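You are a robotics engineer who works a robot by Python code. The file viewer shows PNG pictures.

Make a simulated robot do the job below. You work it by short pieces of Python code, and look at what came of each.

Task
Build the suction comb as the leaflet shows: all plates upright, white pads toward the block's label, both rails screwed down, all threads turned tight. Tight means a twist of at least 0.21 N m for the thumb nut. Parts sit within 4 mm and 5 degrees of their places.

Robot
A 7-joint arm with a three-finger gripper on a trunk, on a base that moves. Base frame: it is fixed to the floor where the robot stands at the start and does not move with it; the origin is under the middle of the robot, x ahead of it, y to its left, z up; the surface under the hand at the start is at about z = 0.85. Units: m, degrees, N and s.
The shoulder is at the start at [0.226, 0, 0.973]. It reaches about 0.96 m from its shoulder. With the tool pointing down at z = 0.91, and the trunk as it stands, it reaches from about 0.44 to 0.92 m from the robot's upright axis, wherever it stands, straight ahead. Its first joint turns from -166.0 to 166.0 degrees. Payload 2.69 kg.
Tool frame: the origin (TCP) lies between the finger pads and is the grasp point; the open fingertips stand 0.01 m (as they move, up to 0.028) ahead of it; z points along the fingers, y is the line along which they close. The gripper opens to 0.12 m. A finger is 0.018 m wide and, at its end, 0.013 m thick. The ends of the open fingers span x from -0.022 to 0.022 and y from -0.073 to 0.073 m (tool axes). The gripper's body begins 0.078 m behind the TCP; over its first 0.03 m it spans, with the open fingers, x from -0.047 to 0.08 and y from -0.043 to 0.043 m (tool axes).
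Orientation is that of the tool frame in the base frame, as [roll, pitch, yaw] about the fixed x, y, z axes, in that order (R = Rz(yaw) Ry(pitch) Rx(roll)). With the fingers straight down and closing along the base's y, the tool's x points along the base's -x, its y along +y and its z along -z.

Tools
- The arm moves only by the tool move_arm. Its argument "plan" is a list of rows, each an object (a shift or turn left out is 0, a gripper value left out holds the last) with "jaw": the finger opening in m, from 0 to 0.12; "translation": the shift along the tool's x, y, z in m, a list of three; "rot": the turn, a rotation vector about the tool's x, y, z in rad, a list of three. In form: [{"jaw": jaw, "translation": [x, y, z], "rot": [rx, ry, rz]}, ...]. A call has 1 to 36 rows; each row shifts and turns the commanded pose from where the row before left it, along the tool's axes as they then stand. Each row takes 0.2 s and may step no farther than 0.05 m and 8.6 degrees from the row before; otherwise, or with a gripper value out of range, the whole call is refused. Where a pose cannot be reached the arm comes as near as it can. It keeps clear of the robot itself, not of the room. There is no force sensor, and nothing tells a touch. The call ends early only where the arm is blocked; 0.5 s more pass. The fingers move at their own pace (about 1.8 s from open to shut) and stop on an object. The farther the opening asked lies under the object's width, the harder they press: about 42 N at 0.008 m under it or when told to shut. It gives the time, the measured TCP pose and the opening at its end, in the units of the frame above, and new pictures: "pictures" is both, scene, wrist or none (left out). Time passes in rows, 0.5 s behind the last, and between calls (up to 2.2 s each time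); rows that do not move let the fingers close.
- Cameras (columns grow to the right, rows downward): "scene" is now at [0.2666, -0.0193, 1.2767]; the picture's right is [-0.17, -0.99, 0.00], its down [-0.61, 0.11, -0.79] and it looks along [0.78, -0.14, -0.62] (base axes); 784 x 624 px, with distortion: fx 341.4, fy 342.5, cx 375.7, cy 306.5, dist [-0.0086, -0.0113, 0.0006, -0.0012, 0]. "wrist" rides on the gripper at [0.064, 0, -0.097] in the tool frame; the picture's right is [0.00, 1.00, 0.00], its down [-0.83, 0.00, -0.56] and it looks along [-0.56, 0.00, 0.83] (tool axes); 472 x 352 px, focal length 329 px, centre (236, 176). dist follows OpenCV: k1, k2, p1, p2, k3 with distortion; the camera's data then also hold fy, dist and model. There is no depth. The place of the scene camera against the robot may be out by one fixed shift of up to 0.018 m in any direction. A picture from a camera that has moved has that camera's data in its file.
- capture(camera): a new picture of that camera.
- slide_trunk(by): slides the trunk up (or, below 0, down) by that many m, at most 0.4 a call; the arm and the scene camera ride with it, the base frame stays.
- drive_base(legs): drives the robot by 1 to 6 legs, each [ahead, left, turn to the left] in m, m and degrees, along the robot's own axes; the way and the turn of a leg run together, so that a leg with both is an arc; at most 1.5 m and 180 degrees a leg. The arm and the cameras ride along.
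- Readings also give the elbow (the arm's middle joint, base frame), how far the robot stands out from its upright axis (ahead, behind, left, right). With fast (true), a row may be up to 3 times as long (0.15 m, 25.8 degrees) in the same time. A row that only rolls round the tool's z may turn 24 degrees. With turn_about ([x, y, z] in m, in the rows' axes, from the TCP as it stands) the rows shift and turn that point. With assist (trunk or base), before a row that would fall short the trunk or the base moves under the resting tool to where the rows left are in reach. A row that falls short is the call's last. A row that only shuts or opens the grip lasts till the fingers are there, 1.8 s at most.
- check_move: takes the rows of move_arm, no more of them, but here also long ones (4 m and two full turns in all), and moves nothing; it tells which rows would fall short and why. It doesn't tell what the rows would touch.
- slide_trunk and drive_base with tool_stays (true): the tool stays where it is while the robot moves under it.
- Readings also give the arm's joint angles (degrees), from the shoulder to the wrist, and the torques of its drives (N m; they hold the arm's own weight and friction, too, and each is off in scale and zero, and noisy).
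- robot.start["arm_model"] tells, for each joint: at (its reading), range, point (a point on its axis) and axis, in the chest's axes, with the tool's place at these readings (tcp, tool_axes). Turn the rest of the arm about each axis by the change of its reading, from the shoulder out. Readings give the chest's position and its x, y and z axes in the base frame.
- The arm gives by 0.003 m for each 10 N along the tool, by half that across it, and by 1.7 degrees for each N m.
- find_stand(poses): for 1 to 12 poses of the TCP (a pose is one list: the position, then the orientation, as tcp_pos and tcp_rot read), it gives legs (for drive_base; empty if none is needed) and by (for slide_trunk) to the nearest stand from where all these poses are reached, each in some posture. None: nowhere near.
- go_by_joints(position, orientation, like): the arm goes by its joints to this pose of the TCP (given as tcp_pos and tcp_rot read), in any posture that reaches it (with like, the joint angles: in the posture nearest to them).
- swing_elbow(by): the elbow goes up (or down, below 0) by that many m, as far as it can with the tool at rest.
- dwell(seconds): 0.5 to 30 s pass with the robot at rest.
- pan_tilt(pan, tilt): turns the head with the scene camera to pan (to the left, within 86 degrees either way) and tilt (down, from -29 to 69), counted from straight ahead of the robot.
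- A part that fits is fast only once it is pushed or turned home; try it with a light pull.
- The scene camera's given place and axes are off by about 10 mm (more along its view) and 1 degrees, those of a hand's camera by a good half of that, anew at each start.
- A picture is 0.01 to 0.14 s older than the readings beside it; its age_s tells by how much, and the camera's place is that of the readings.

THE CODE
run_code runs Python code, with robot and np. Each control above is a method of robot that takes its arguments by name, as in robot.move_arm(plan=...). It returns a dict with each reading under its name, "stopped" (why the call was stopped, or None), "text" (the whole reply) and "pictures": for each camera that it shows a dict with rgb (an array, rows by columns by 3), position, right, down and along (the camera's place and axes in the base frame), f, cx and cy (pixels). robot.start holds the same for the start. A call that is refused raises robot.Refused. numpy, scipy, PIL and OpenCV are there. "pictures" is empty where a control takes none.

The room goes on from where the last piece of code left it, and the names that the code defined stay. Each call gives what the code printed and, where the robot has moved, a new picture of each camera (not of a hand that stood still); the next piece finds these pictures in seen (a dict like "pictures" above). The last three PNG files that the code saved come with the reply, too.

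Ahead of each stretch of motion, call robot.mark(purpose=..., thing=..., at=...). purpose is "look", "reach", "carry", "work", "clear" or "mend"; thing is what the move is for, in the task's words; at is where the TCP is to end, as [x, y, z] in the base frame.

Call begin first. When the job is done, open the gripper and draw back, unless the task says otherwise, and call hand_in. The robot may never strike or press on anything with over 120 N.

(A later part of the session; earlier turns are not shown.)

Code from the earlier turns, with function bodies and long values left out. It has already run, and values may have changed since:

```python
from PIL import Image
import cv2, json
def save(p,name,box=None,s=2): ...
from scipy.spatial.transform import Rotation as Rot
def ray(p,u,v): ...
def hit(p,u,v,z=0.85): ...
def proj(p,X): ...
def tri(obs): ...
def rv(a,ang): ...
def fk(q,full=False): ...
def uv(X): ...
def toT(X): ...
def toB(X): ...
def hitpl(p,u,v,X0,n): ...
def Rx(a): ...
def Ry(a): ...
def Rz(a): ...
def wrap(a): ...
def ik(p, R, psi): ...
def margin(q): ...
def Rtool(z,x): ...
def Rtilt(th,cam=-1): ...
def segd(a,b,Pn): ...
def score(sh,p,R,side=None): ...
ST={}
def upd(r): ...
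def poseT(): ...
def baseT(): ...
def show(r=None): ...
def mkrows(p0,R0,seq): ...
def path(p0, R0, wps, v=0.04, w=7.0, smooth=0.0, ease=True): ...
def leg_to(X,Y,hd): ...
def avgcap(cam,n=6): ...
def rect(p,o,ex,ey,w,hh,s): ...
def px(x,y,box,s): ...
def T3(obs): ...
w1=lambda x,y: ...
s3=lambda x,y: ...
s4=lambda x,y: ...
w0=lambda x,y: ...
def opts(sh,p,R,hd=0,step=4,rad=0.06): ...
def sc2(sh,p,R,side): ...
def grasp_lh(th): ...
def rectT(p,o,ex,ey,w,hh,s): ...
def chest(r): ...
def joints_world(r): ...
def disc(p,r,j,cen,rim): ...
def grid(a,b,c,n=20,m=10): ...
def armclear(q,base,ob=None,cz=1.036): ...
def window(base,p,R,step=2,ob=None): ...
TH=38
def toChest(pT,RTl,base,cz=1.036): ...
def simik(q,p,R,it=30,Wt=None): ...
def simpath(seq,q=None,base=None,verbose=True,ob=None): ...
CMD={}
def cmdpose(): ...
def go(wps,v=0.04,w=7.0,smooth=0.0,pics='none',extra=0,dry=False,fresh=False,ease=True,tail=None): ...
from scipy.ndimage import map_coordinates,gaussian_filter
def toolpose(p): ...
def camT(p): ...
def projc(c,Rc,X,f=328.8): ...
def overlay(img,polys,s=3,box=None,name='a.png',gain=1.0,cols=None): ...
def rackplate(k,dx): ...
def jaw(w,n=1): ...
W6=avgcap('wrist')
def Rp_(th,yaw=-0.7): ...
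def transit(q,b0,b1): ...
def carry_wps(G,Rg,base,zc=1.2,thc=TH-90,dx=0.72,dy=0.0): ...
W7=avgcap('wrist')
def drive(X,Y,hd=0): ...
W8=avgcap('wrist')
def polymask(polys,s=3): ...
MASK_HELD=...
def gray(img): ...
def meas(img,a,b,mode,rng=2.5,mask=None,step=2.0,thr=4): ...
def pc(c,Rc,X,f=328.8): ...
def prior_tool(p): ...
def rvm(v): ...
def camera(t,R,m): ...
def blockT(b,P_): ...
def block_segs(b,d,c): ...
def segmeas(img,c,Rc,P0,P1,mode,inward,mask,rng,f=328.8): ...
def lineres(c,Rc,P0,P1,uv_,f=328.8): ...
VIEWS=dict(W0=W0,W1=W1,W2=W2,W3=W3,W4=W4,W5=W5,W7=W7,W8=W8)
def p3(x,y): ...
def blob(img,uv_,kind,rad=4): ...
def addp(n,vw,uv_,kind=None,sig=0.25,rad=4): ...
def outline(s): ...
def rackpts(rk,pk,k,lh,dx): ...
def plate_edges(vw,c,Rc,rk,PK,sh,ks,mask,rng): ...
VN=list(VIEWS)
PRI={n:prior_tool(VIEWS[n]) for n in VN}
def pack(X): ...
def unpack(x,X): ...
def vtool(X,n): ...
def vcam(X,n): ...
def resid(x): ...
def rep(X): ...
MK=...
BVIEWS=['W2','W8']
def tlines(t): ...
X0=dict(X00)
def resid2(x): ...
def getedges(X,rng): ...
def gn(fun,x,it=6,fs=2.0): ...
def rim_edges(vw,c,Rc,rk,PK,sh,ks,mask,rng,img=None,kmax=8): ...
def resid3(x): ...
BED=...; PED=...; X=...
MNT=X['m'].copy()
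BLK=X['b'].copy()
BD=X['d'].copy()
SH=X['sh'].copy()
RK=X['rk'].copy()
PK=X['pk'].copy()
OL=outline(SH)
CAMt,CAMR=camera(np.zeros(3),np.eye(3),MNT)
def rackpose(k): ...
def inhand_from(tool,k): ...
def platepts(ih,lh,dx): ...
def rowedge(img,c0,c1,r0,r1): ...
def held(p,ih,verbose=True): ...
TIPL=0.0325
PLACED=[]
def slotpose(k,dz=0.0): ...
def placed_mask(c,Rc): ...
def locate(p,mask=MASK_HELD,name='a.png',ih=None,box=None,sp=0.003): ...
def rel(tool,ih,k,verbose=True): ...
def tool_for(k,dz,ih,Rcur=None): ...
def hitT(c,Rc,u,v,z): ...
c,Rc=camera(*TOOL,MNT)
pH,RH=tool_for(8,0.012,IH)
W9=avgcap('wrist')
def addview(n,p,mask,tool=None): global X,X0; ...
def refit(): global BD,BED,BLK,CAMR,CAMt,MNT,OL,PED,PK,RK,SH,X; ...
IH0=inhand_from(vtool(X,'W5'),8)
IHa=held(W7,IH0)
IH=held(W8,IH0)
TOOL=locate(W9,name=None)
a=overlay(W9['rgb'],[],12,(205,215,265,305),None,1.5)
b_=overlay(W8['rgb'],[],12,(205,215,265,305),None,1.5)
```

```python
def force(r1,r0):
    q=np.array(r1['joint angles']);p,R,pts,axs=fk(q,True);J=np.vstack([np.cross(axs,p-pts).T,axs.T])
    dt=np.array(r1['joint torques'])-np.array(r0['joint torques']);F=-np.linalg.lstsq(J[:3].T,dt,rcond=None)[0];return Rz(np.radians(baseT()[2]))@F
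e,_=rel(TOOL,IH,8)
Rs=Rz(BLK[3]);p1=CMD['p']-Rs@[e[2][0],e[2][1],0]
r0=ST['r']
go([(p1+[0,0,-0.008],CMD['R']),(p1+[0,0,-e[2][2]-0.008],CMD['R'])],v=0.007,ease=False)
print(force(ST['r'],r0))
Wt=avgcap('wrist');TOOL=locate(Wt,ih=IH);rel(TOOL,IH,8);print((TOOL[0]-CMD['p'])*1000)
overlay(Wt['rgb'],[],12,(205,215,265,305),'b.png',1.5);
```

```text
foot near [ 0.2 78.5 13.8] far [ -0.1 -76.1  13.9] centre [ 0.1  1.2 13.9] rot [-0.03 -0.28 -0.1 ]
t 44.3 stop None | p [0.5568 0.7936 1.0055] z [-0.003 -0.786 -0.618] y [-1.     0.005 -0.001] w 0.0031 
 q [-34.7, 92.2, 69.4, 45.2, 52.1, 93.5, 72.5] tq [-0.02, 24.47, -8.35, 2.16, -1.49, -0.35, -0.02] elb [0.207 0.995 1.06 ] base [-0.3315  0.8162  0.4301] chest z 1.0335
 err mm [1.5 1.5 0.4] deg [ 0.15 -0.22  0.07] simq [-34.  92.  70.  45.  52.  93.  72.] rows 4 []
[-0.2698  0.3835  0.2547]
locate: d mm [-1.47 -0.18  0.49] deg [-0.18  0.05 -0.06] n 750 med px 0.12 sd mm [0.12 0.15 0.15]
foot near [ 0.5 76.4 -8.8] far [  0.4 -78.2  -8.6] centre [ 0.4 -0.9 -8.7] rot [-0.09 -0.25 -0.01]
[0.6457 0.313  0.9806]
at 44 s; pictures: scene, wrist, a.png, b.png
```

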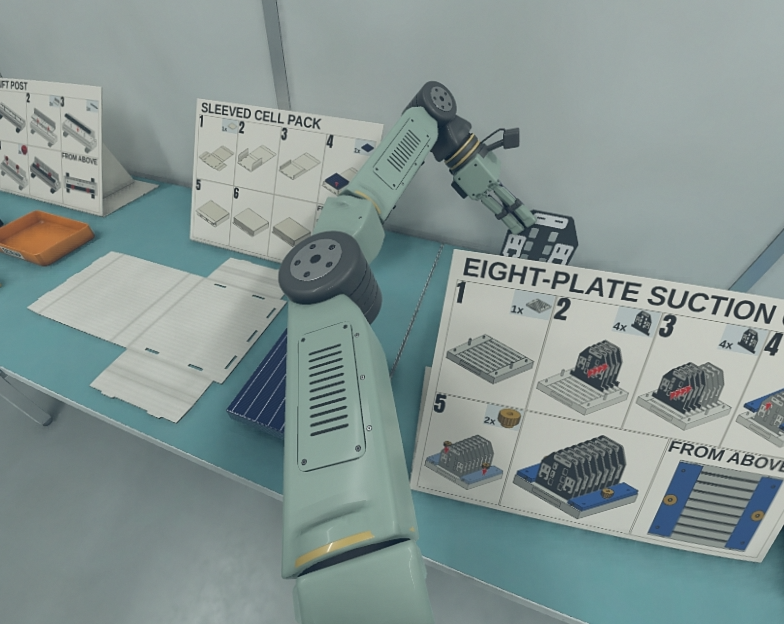

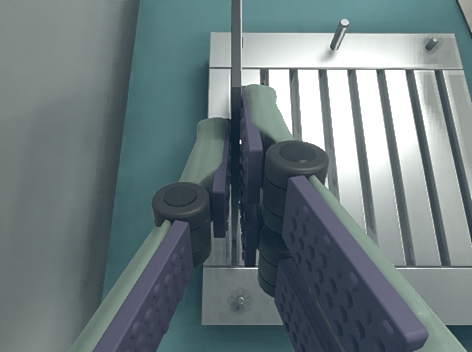

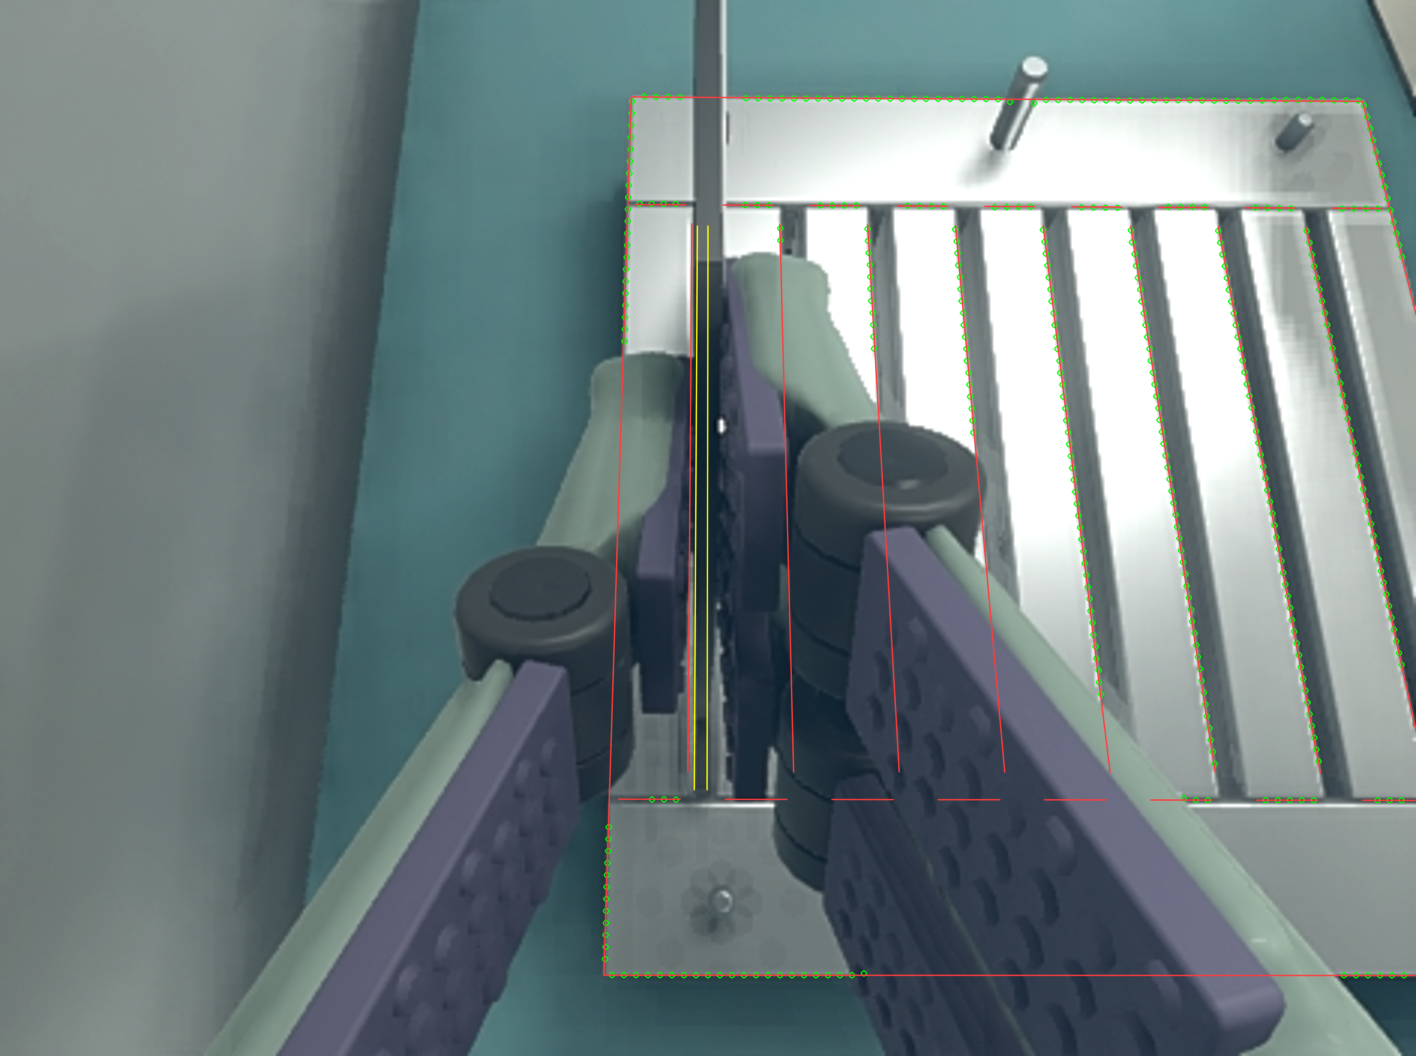

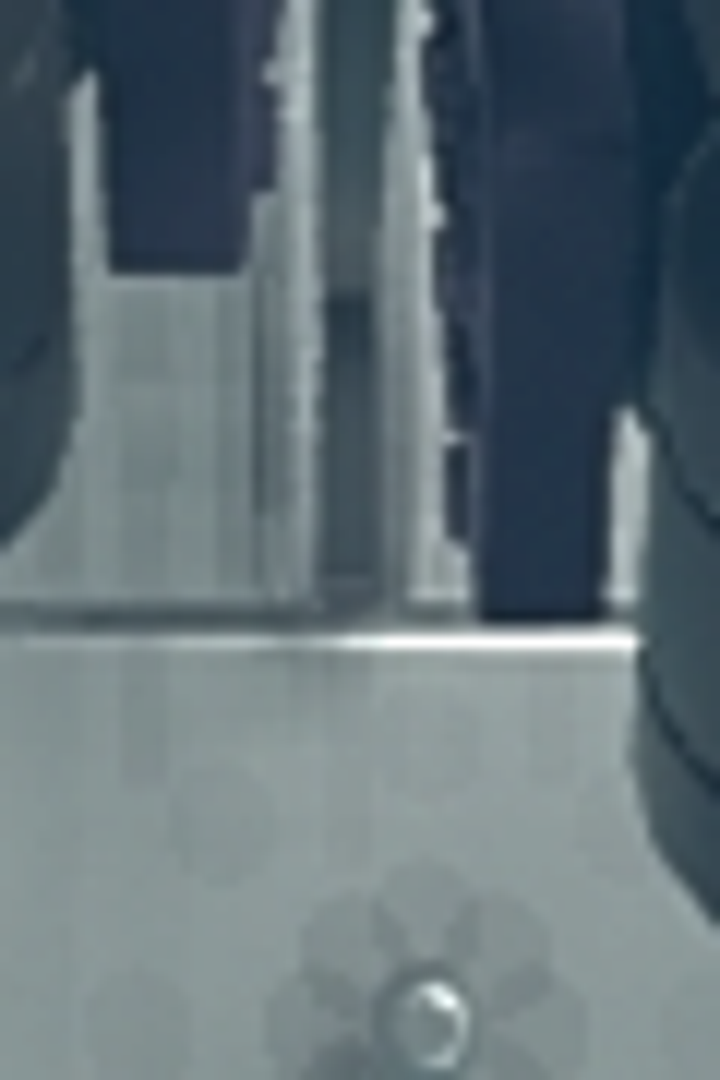

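```python
r0=ST['r']
go([(CMD['p']+[-0.0002,0.0006,-0.013],CMD['R'])],v=0.007,ease=False)
print(force(ST['r'],r0))
Wt=avgcap('wrist');TOOL=locate(Wt,name=None);rel(TOOL,IH,8);print((TOOL[0]-CMD['p'])*1000)
overlay(Wt['rgb'],[],12,(205,215,265,305),'b.png',1.5);
```

```text
t 45.1 stop None | p [0.5534 0.7932 0.9952] z [-0.005 -0.788 -0.616] y [-1.     0.01  -0.005] w 0.0031 
 q [-35.6, 90.9, 69.6, 46.9, 52.5, 92.5, 72.8] tq [0.53, 22.28, -6.29, 1.65, -0.64, 0.24, -0.14] elb [0.204 1.003 1.053] base [-0.3315  0.8162  0.4301] chest z 1.0348
 err mm [-1.8  0.4  3.1] deg [-0.05 -0.46 -0.21] simq [-35.  91.  70.  46.  52.  93.  73.] rows 2 []
[0.0005 0.44   4.6641]
locate: d mm [ 0.89  0.61 -0.21] deg [-0.05 -0.02  0.02] n 763 med px 0.15 sd mm [0.11 0.13 0.14]
foot near [ -0.2  76.5 -19.9] far [ -0.5 -78.1 -19.5] centre [ -0.3  -0.8 -19.7] rot [-0.13 -0.5  -0.08]
[-0.4393 -0.027   2.9391]
at 45 s; pictures: scene, wrist, b.png
```

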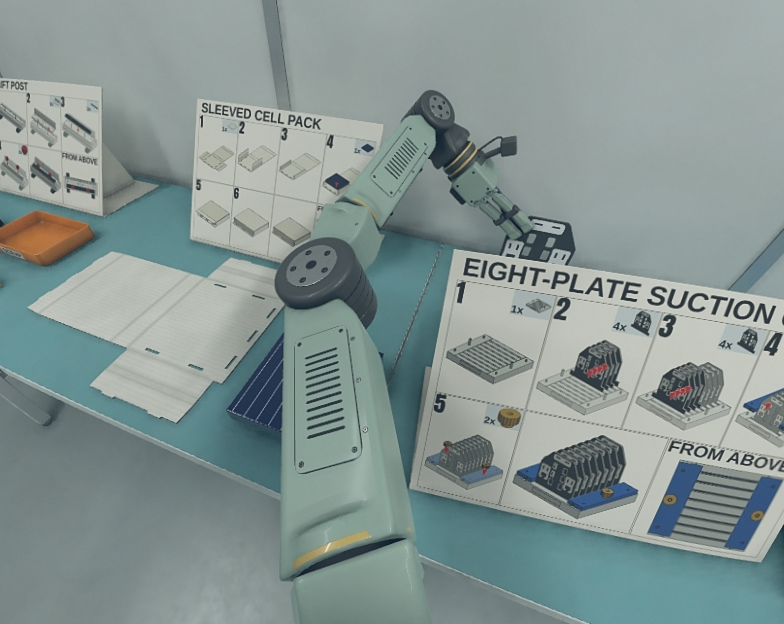

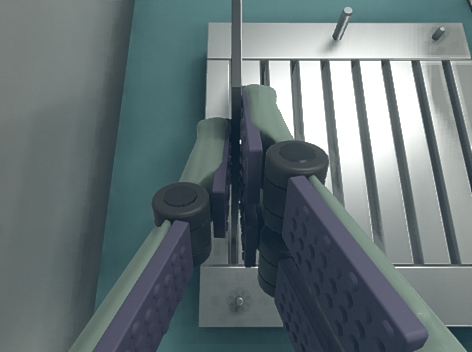

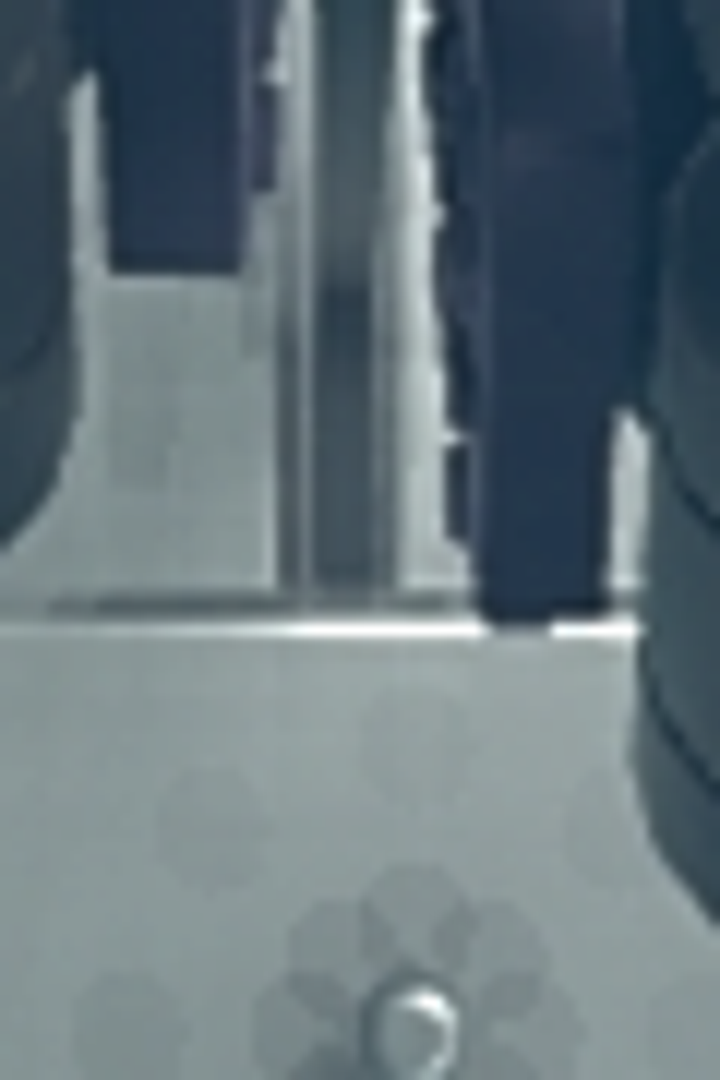

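```python
robot.mark(purpose="work", thing="plate", at=[float(x) for x in toB(CMD['p']+[0,0,-0.003])])
go([(CMD['p']+[0.0005,0,-0.003],CMD['R'])],v=0.007,ease=False)
print(force(ST['r'],r0))
Wt=avgcap('wrist');TOOL=locate(Wt,name=None);rel(TOOL,IH,8);print((TOOL[0]-CMD['p'])*1000)
overlay(Wt['rgb'],[],12,(205,215,265,305),'b.png',1.5);print(rowedge(Wt['rgb'],233,238,78,98))
```

```text
t 45.6 stop None | p [0.5529 0.7932 0.9951] z [ 0.001 -0.788 -0.616] y [-1.     0.007 -0.011] w 0.0031 
 q [-35.8, 90.8, 69.6, 47.2, 52.5, 92.3, 72.8] tq [-0.9, 18.25, -4.42, 1.57, 0.38, 0.62, -0.11] elb [0.205 1.002 1.054] base [-0.3315  0.8162  0.4301] chest z 1.0349
 err mm [-2.8  0.4  6. ] deg [-0.06 -0.77 -0.02] simq [-35.  90.  70.  46.  53.  92.  73.] rows 1 []
[ 1.6708 -1.2234 10.9075]
locate: d mm [-0.01  0.51  0.24] deg [-0.1   0.12  0.02] n 761 med px 0.14 sd mm [0.11 0.13 0.14]
foot near [ -0.3  76.5 -19.9] far [ -0.5 -78.1 -19.5] centre [ -0.4  -0.8 -19.7] rot [-0.15 -0.66 -0.08]
[-1.353  -0.0063  5.8859]
(np.float64(86.64141255942114), np.float64(58.55979732303418))
at 46 s; pictures: scene, wrist, b.png
```

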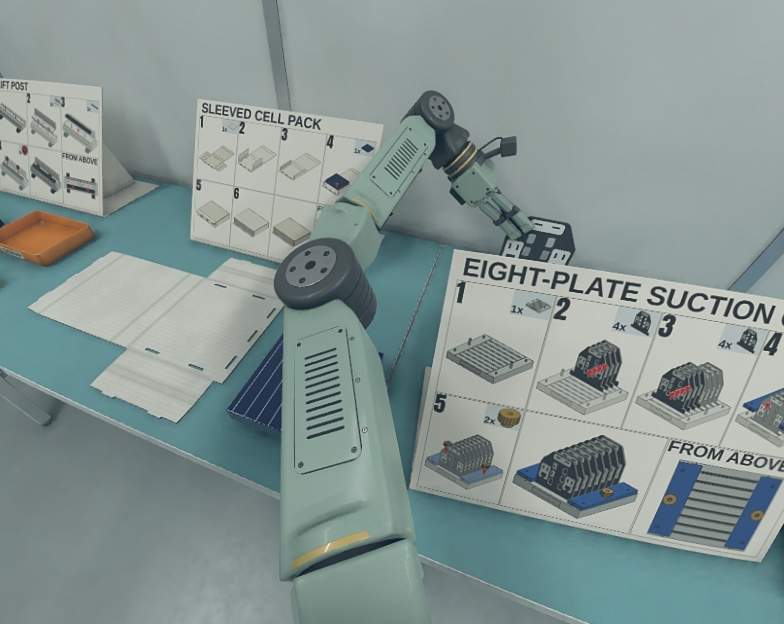

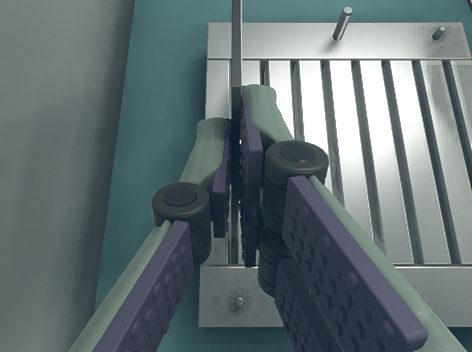

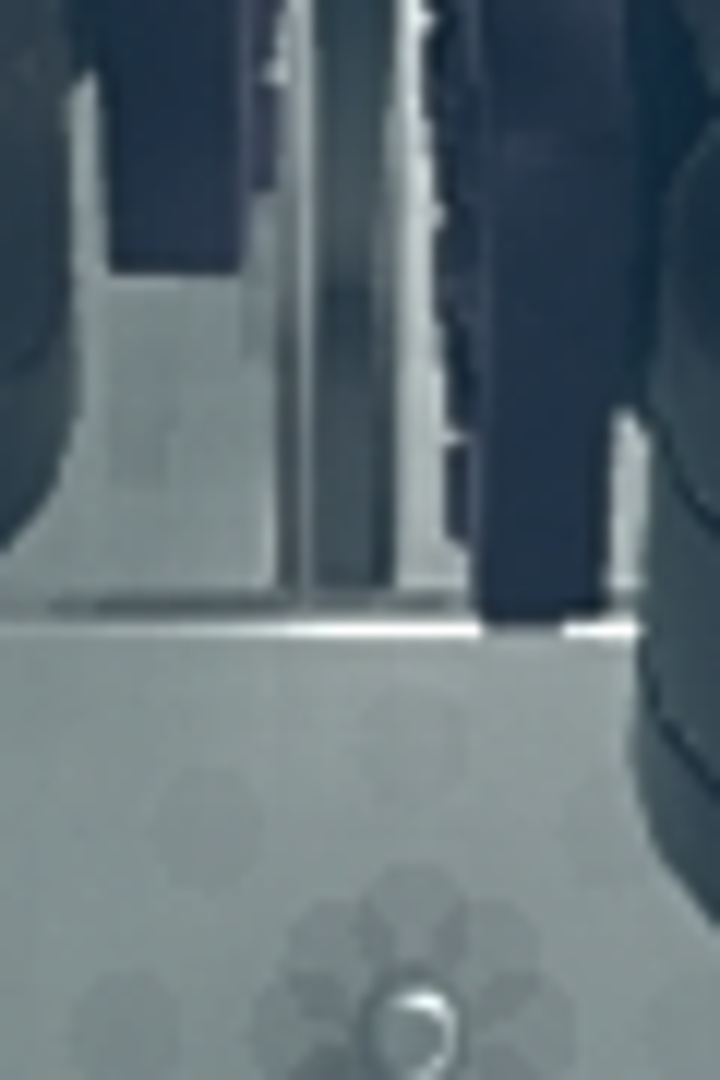

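```python
def release_seq(relief,jw=0.009):
    p0,R0=cmdpose();p1=p0+[0,0,relief];b=baseT()
    seq=[(p1,R0,None),(p1,R0,jw)]
    seq+=path(p1,R0,[(p1-0.04*R0[:,2]+[0,0,0.01],R0,jw),(np.array([b[0]+0.72,b[1]+0.05,1.18]),Rp_(-15),0.016)],0.035,7,0.7)
    for i in range(2,5): seq[i]=(seq[i][0],seq[i][1],jw)
    return seq
def run(seq,pics='none'):
    rows=mkrows(*cmdpose(),seq);qs,mc,me=simpath(seq,verbose=False)
    assert mc>0.02 and me<0.001,(mc,me)
    for rw in rows:
        if np.linalg.norm(rw['translation'])<1e-7 and np.linalg.norm(rw['rot'])<1e-7: del rw['translation'],rw['rot']
    r=upd(robot.move_arm(plan=[rw if rw else {'translation':[0.,0.,0.]} for rw in rows],pictures=pics));CMD['p'],CMD['R']=seq[-1][0],seq[-1][1];show();p,R=poseT()
    print(' err mm',((p-CMD['p'])*1000).round(1),'deg',np.degrees(Rot.from_matrix(R@CMD['R'].T).as_rotvec()).round(2),'rows',len(rows),r['text'].split('head pan')[1].split('\n')[1:])
    return r
def pickstand(k): return [-0.39-0.011*(8-k),0.025,0]
seq=release_seq(0.0045);q,mc,me=simpath(seq,verbose=False);print(mc,me,transit(q,baseT(),pickstand(7)),[s[0].round(3).tolist() for s in seq[:6]])
assert transit(q,baseT(),pickstand(7)).min()>0.045
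robot.mark(purpose="clear", thing="plate", at=[float(x) for x in toB(seq[-1][0])])
run(seq);PLACED.append(8)
Wt=avgcap('wrist');save(Wt,'a.png',None,3)
```

```text
0.031125870705518567 1.9935858983087003e-05 [0.1336 0.107  0.1183 0.1803] [[0.556, 0.793, 0.994], [0.556, 0.793, 0.994], [0.556, 0.804, 1.006], [0.549, 0.823, 1.031], [0.527, 0.831, 1.054], [0.502, 0.838, 1.077]]
t 48.1 stop None | p [0.3895 0.8666 1.1822] z [ 0.003 -0.257 -0.966] y [-1.     0.009 -0.005] w 0.0162 
 q [-53.1, 119.4, 67.0, 69.4, 53.0, 111.6, 56.2] tq [0.4, 16.63, -7.85, -3.0, -0.42, -0.06, 0.0] elb [0.105 1.046 1.222] base [-0.3315  0.8162  0.4301] chest z 1.0334
 err mm [0.9 0.4 2.2] deg [ 0.1  -0.29  0.21] rows 11 []
at 48 s; pictures: scene, wrist, a.png
```

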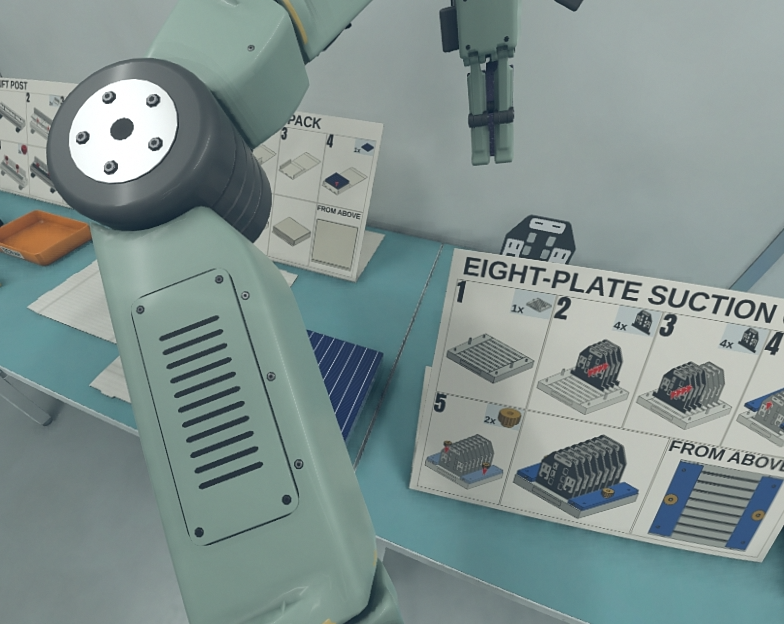

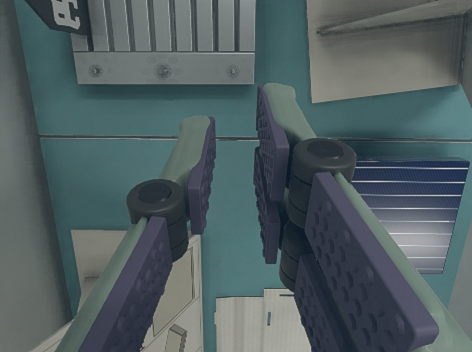

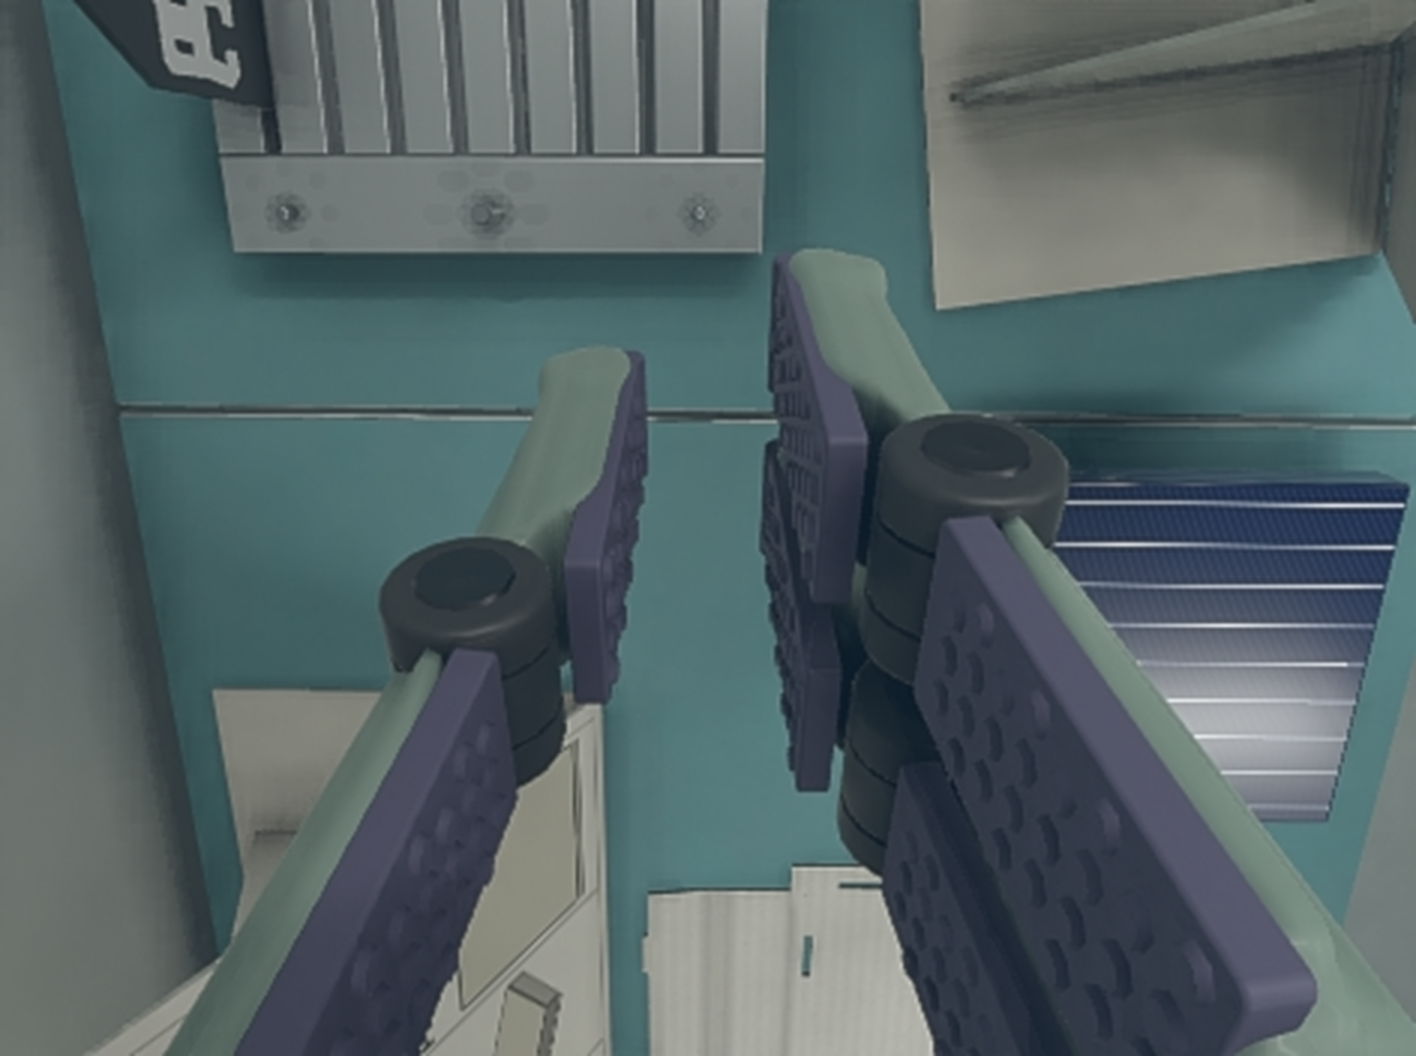

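```python
def grasp_pose(k):
    o,Rq=rackpose(k);return o+Rq@[0,0.054,0.1325],Rz(RK[3])@Rtilt(TH)
def anchor():
    p=avgcap('wrist',1);t,R=prior_tool(p);CMD['p'],CMD['R']=t,R
def edge_score(img,A_,B_):
    L=np.linalg.norm(B_-A_);ts=np.linspace(0,1,int(L));P_=A_+ts[:,None]*(B_-A_);P_=P_[(P_[:,1]>1)&(P_[:,1]<350)]
    f_=lambda dx:np.stack([map_coordinates(img[...,k].astype(float),[P_[:,1],P_[:,0]+dx],order=1) for k in range(3)],1)
    return np.minimum(np.linalg.norm(f_(0.8)-f_(-0.8),axis=1),50).sum()
def rack_offset(p,k,name='a.png'):
    tool=prior_tool(p);c,Rc=camera(*tool,MNT);ds=np.arange(-4,4.01,0.1)/1000;sc=[]
    parts=[(OL[5]+[0.002,-0.003],OL[4]),(OL[4],OL[3]),(OL[3]+[0.002,0],OL[2])]
    for d in ds: sc.append(sum(edge_score(p['rgb'],*pc(c,Rc,rackpts(RK,PK[k-1],k,[a,b_],d+s))) for a,b_ in parts for s in (-0.0015,0.0015)))
    d=ds[np.argmax(sc)]
    overlay(p['rgb'],[pc(c,Rc,rackpts(RK,PK[k-1],k,OL[1:7],d+s)) for s in (-0.0015,0.0015)]+[pc(c,Rc,rackpts(RK,PK[j-1],j,OL[1:7],d+0.0015)) for j in range(1,k)],3,(120,0,472,300),name,1.6)
    print('plate offset mm',round(d*1000,2),'tool-cmd',((tool[0]-CMD['p'])*1000).round(1));return tool,d
def pick_pre(k):
    G,Rg=grasp_pose(k)
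    robot.mark(purpose="reach", thing="plate", at=[float(x) for x in toB(G)])
    drive(*pickstand(k));anchor()
    run(path(*cmdpose(),[(G-0.085*Rg[:,2]+[0,-0.005,-0.005],Rg,0.016),(G-0.045*Rg[:,2],Rg,0.016)],0.035,7,0.8))
    p=avgcap('wrist');ST['pre']=p;return rack_offset(p,k)
TOOL,DOFF=pick_pre(7)
```

```text
t 54.7 stop None | p [0.329  0.0733 1.1837] z [ 0.002 -0.259 -0.966] y [-1.    -0.001 -0.002] w 0.0162 
 q [-53.0, 119.3, 67.0, 69.3, 52.9, 111.7, 56.3] tq [-0.02, 16.94, -8.11, -2.83, -0.44, -0.12, -0.02] elb [0.04  0.247 1.223] base [-0.3937  0.0121  1.0301] chest z 1.0332
[]
 err mm [3.2 3.6 3.7] deg [-0.   -0.1   0.16]
t 57.2 stop None | p [0.3054 0.2422 1.023 ] z [ 0.013  0.617 -0.787] y [-1.     0.017 -0.003] w 0.0162 
 q [-64.7, 119.4, 86.7, 102.6, 92.5, 108.3, 58.4] tq [-0.21, 15.84, -8.82, -4.27, 0.77, 0.6, 0.05] elb [-0.003  0.289  1.21 ] base [-0.3937  0.012   1.0301] chest z 1.0329
 err mm [ 1.2  1.1 -0.9] deg [ 0.1  -0.16 -0.12] rows 10 []
plate offset mm 0.8 tool-cmd [ 1.8  1.9 -1.5]
at 57 s; pictures: scene, wrist, a.png
```

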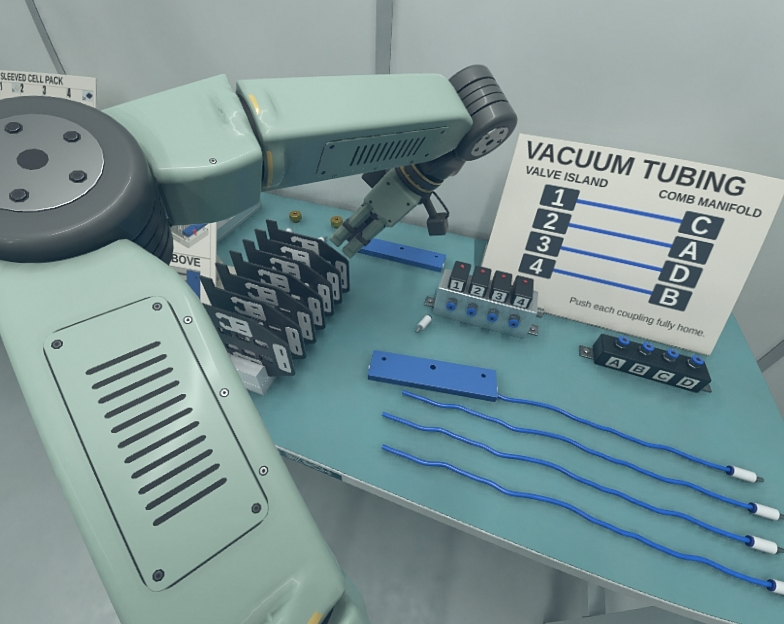

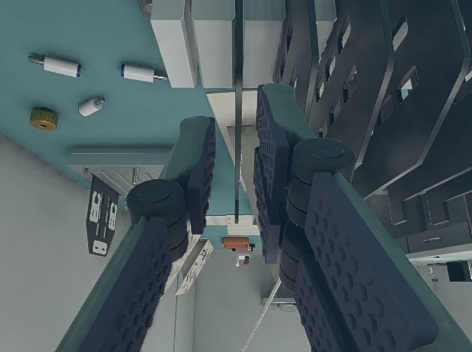

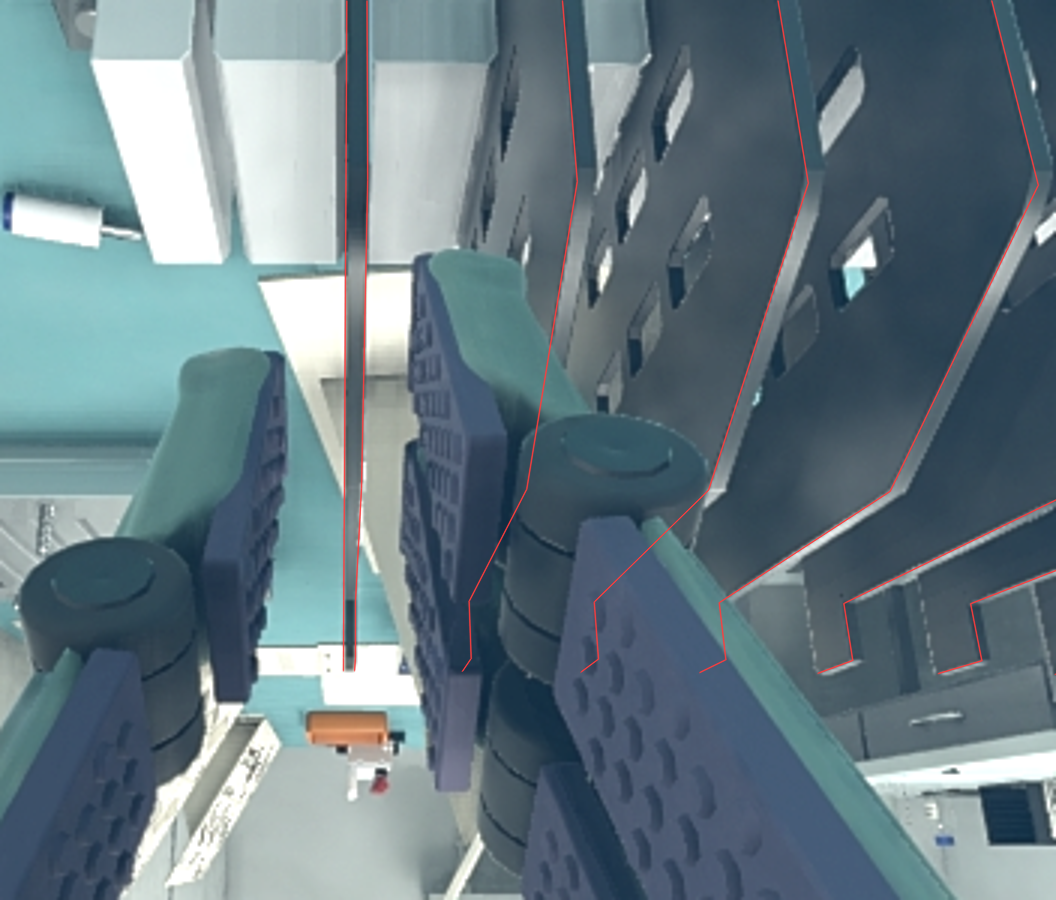

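```python
IHstd=((IHa[0]+IH[0])/2,Rot.from_matrix([IHa[1],IH[1]]).mean().as_matrix())
def flatten(ih):
    d=Rot.from_matrix(IHstd[1].T@ih[1]).as_rotvec();o=IHstd[1].T@(ih[0]-IHstd[0]);o[0]=0
    return IHstd[0]+IHstd[1]@o,IHstd[1]@Rx(d[0])
def pick_go(k):
    G,Rg=grasp_pose(k);Gc=G+[DOFF,0,0]-(TOOL[0]-CMD['p'])
    seq=path(*cmdpose(),[(Gc,Rg,0.016)],0.02,7);seq+=[(Gc,Rg,0.016),(Gc,Rg,0.0)]
    r=run(seq);assert 0.0015<r['width']<0.005
    p=avgcap('wrist');ih=flatten(inhand_from(prior_tool(p),k));print('TCP in plate',-ih[1].T@ih[0])
    robot.mark(purpose="carry", thing="plate", at=[float(x) for x in toB(tool_for(k,-0.0197,ih)[0])])
    seq=path(*cmdpose(),carry_wps(Gc,Rg,baseT(),1.21,-35,0.72,0.06),0.03,7,0.8)
    q,_,_=simpath(seq,verbose=False);tr=transit(q,baseT(),PBs(k));print('transit',tr);assert tr.min()>0.045
    r=run(seq);assert 0.0015<r['width']<0.005
    p=avgcap('wrist');ST['carry']=p;ST['ih0']=ih;return held(p,ih)
def PBs(k): return [-0.322,0.83,0]
IH=pick_go(7)
```

```text
t 59.2 stop None | p [0.3027 0.2673 0.9878] z [ 0.013  0.617 -0.787] y [-1.     0.017 -0.003] w 0.0029 
 q [-67.1, 116.2, 89.0, 104.3, 96.4, 105.7, 58.7] tq [0.21, 16.12, -9.29, -3.87, 0.8, 0.71, 0.0] elb [-0.007  0.305  1.193] base [-0.3937  0.0121  1.0301] chest z 1.0328
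 err mm [-1.   0.4 -2.1] deg [ 0.1  -0.16 -0.12] rows 6 []
TCP in plate [-0.0004  0.0538  0.1338]
transit [0.1088 0.0818 0.0919 0.1854]
t 62.4 stop None | p [0.3241 0.0726 1.2086] z [-0.008 -0.574 -0.819] y [-1.     0.013  0.   ] w 0.0029 
 q [-54.4, 111.7, 58.5, 65.6, 45.1, 109.8, 53.9] tq [0.03, 18.28, -8.47, -1.35, -1.01, -0.63, -0.02] elb [0.046 0.272 1.186] base [-0.3937  0.0121  1.0301] chest z 1.0328
 err mm [-2.3  0.5 -1.4] deg [ 0.    0.   -0.07] rows 14 []
held: d mm [ 0.04 -0.23  1.07] deg [ 0.22 -0.    0.04] rows 265.8 91.9 res [-0.1  0.1] n [80, 19, 19] rms [np.float64(0.09), np.float64(0.27), np.float64(0.26)]
at 62 s; pictures: scene, wrist
```

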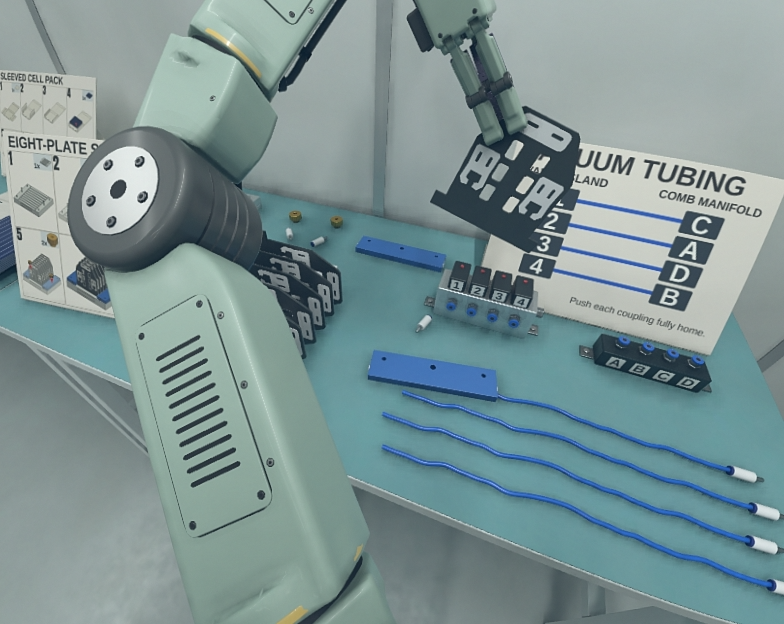

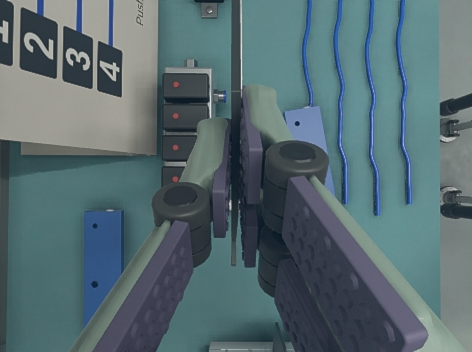

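```python
def place_pre(k):
    global TOOL
    drive(*PBs(k))
    p=avgcap('wrist');TOOL=locate(p,name=None);CMD['p'],CMD['R']=TOOL
    pH,RH=tool_for(k,0.010,IH)
    run(path(*cmdpose(),[(pH+[-0.012,0.005,0.06],RH),(pH,RH)],0.03,7,0.8))
    p=avgcap('wrist');ST['hov']=p;TOOL=locate(p,ih=IH);print('tip row',rowedge(p['rgb'],233,238,78,98));return rel(TOOL,IH,k)
e,rv_=place_pre(7)
```

```text
t 69.2 stop None | p [0.3929 0.8873 1.2091] z [-0.014 -0.572 -0.82 ] y [-1.     0.024  0.   ] w 0.0029 
 q [-54.5, 111.7, 58.5, 65.6, 45.1, 109.8, 54.0] tq [0.13, 19.05, -8.18, -1.28, -0.86, -0.46, -0.01] elb [0.118 1.086 1.183] base [-0.3232  0.8364  0.2301] chest z 1.0333
[]
 err mm [-4.7  1.  -0.9] deg [ 0.1  -0.    0.13]
locate: d mm [ 0.64  0.97 -0.89] deg [-0.05  0.05 -0.01] n 456 med px 0.11 sd mm [0.63 0.54 0.46]
t 71.6 stop None | p [0.5309 0.7913 1.0216] z [-0.005 -0.786 -0.618] y [-1.     0.006  0.001] w 0.0029 
 q [-40.2, 90.5, 66.8, 60.3, 52.8, 89.7, 63.5] tq [0.68, 23.37, -9.5, 1.39, -1.36, -0.59, -0.04] elb [0.195 1.045 1.052] base [-0.3232  0.8366  0.2301] chest z 1.0334
 err mm [-1.1 -0.5 -3.4] deg [ 0.32 -0.08  0.02] rows 10 []
locate: d mm [-0.33  1.15  0.46] deg [-0.26  0.09 -0.09] n 647 med px 0.12 sd mm [0.19 0.21 0.21]
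tip row (np.float64(89.97249668783213), np.float64(68.01743586645183))
foot near [-1.3 77.2  7.4] far [ -1.5 -77.3   7.4] centre [-1.4 -0.1  7.4] rot [ 0.01  0.05 -0.1 ]
at 72 s; pictures: scene, wrist, a.png
```

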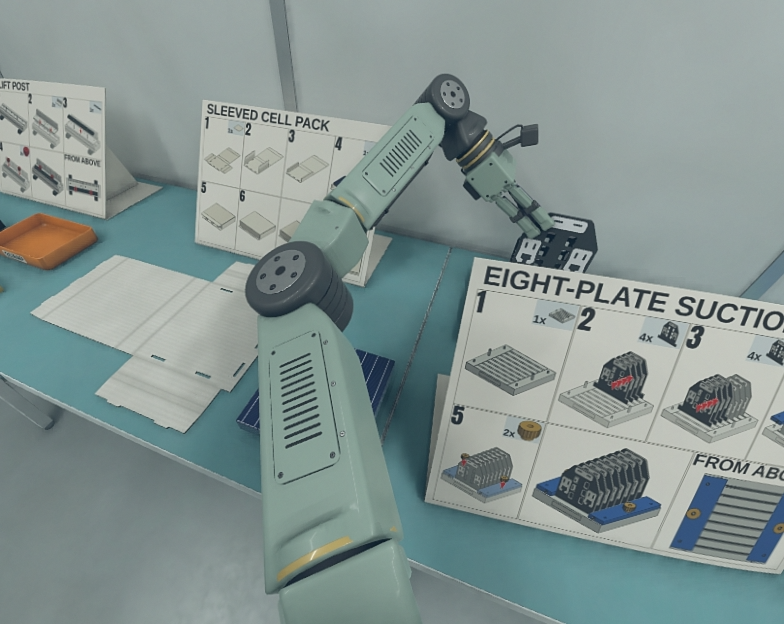

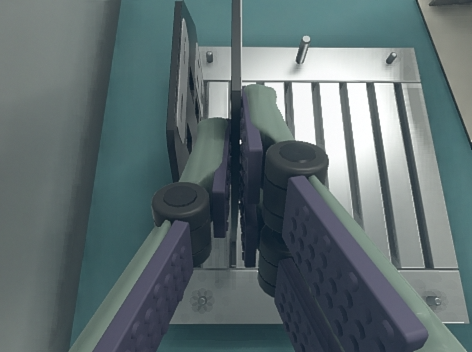

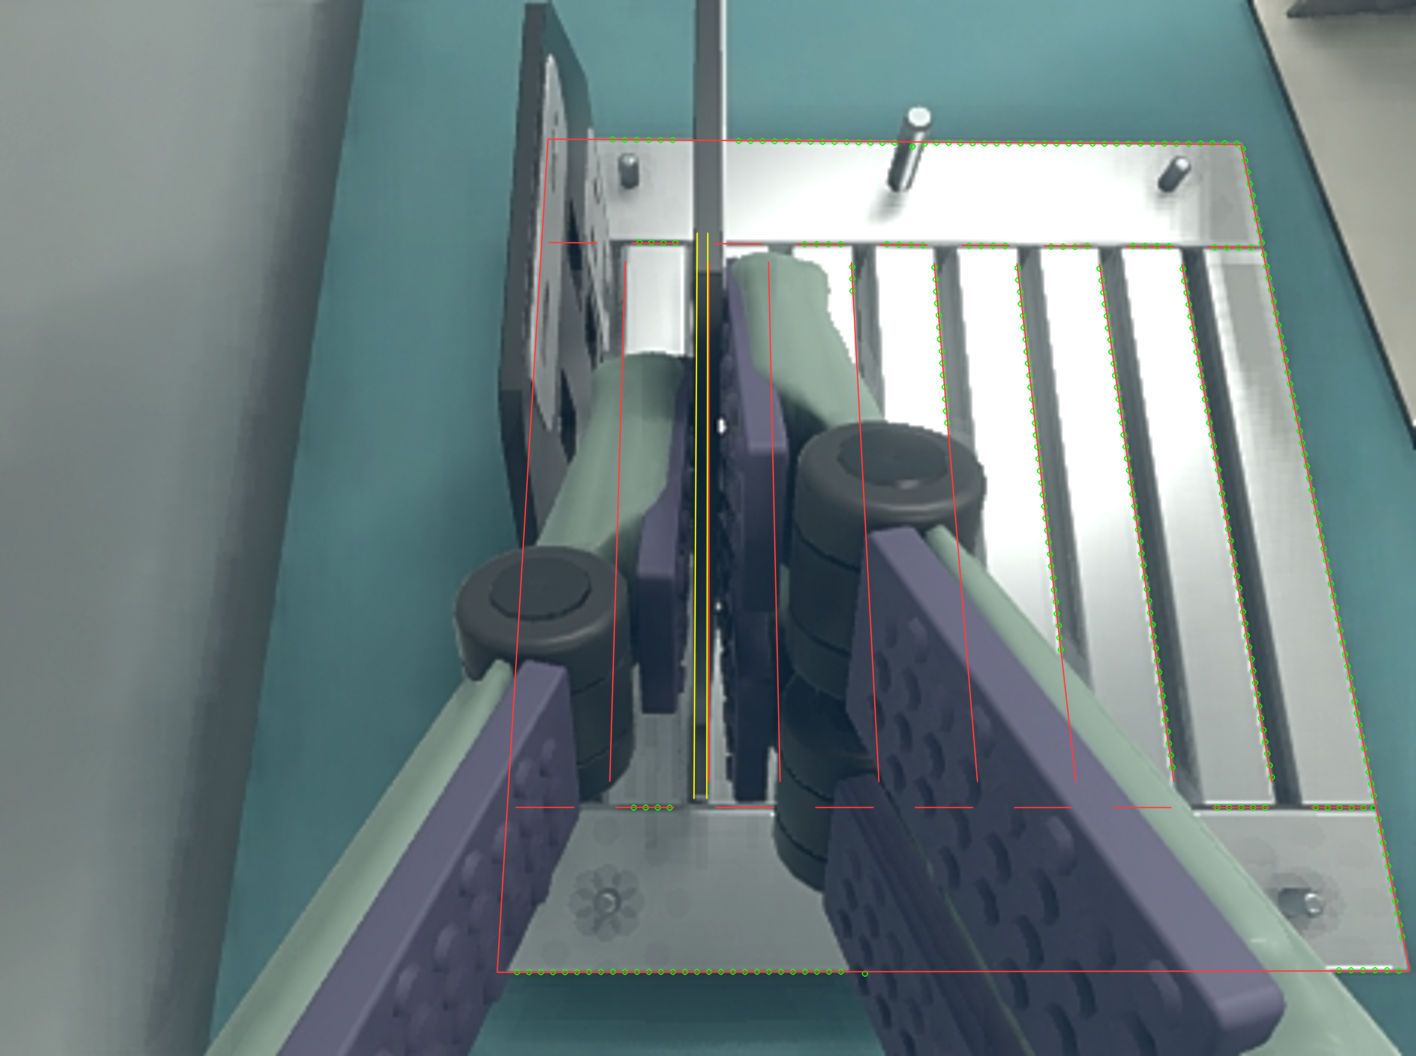

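```python
def place_go(k,e):
    global TOOL
    Rs=Rz(BLK[3]);p1=CMD['p']-Rs@[e[2][0]*0.9,e[2][1]-0.0005,0];r0=ST['r'];R0=CMD['R'];z=e[2][2]
    zs=[0.004,-0.002,-0.009,-0.016,-0.021,-0.0225]
    run([(p1+[0,0,zz-z],R0,None) for zz in zs])
    print('force',force(ST['r'],r0).round(1))
    p=avgcap('wrist');ST['in']=p;TOOL=locate(p,ih=IH);print('tip row',rowedge(p['rgb'],233,238,78,98));return rel(TOOL,IH,k)
e2,_=place_go(7,e)
```

```text
t 73.2 stop None | p [0.5326 0.7928 0.996 ] z [-0.007 -0.79  -0.613] y [-1.     0.007  0.002] w 0.0029 
 q [-40.8, 88.1, 67.7, 61.2, 53.9, 88.4, 64.9] tq [-0.22, 20.99, -8.5, 2.21, -0.93, -0.41, 0.02] elb [0.197 1.05  1.035] base [-0.3232  0.8366  0.2301] chest z 1.0334
 err mm [-0.7  0.4  0.9] deg [-0.08 -0.01 -0.06] rows 6 []
force [ 2.5 -0.9  3.4]
locate: d mm [-0.37  0.52 -0.11] deg [-0.12 -0.01 -0.01] n 696 med px 0.12 sd mm [0.14 0.15 0.17]
tip row (np.float64(89.98387715559932), np.float64(63.504806603752456))
foot near [  0.5  77.9 -19.6] far [  0.4 -76.6 -19. ] centre [  0.4   0.6 -19.3] rot [-0.22 -0.03 -0.02]
at 73 s; pictures: scene, wrist, a.png
```

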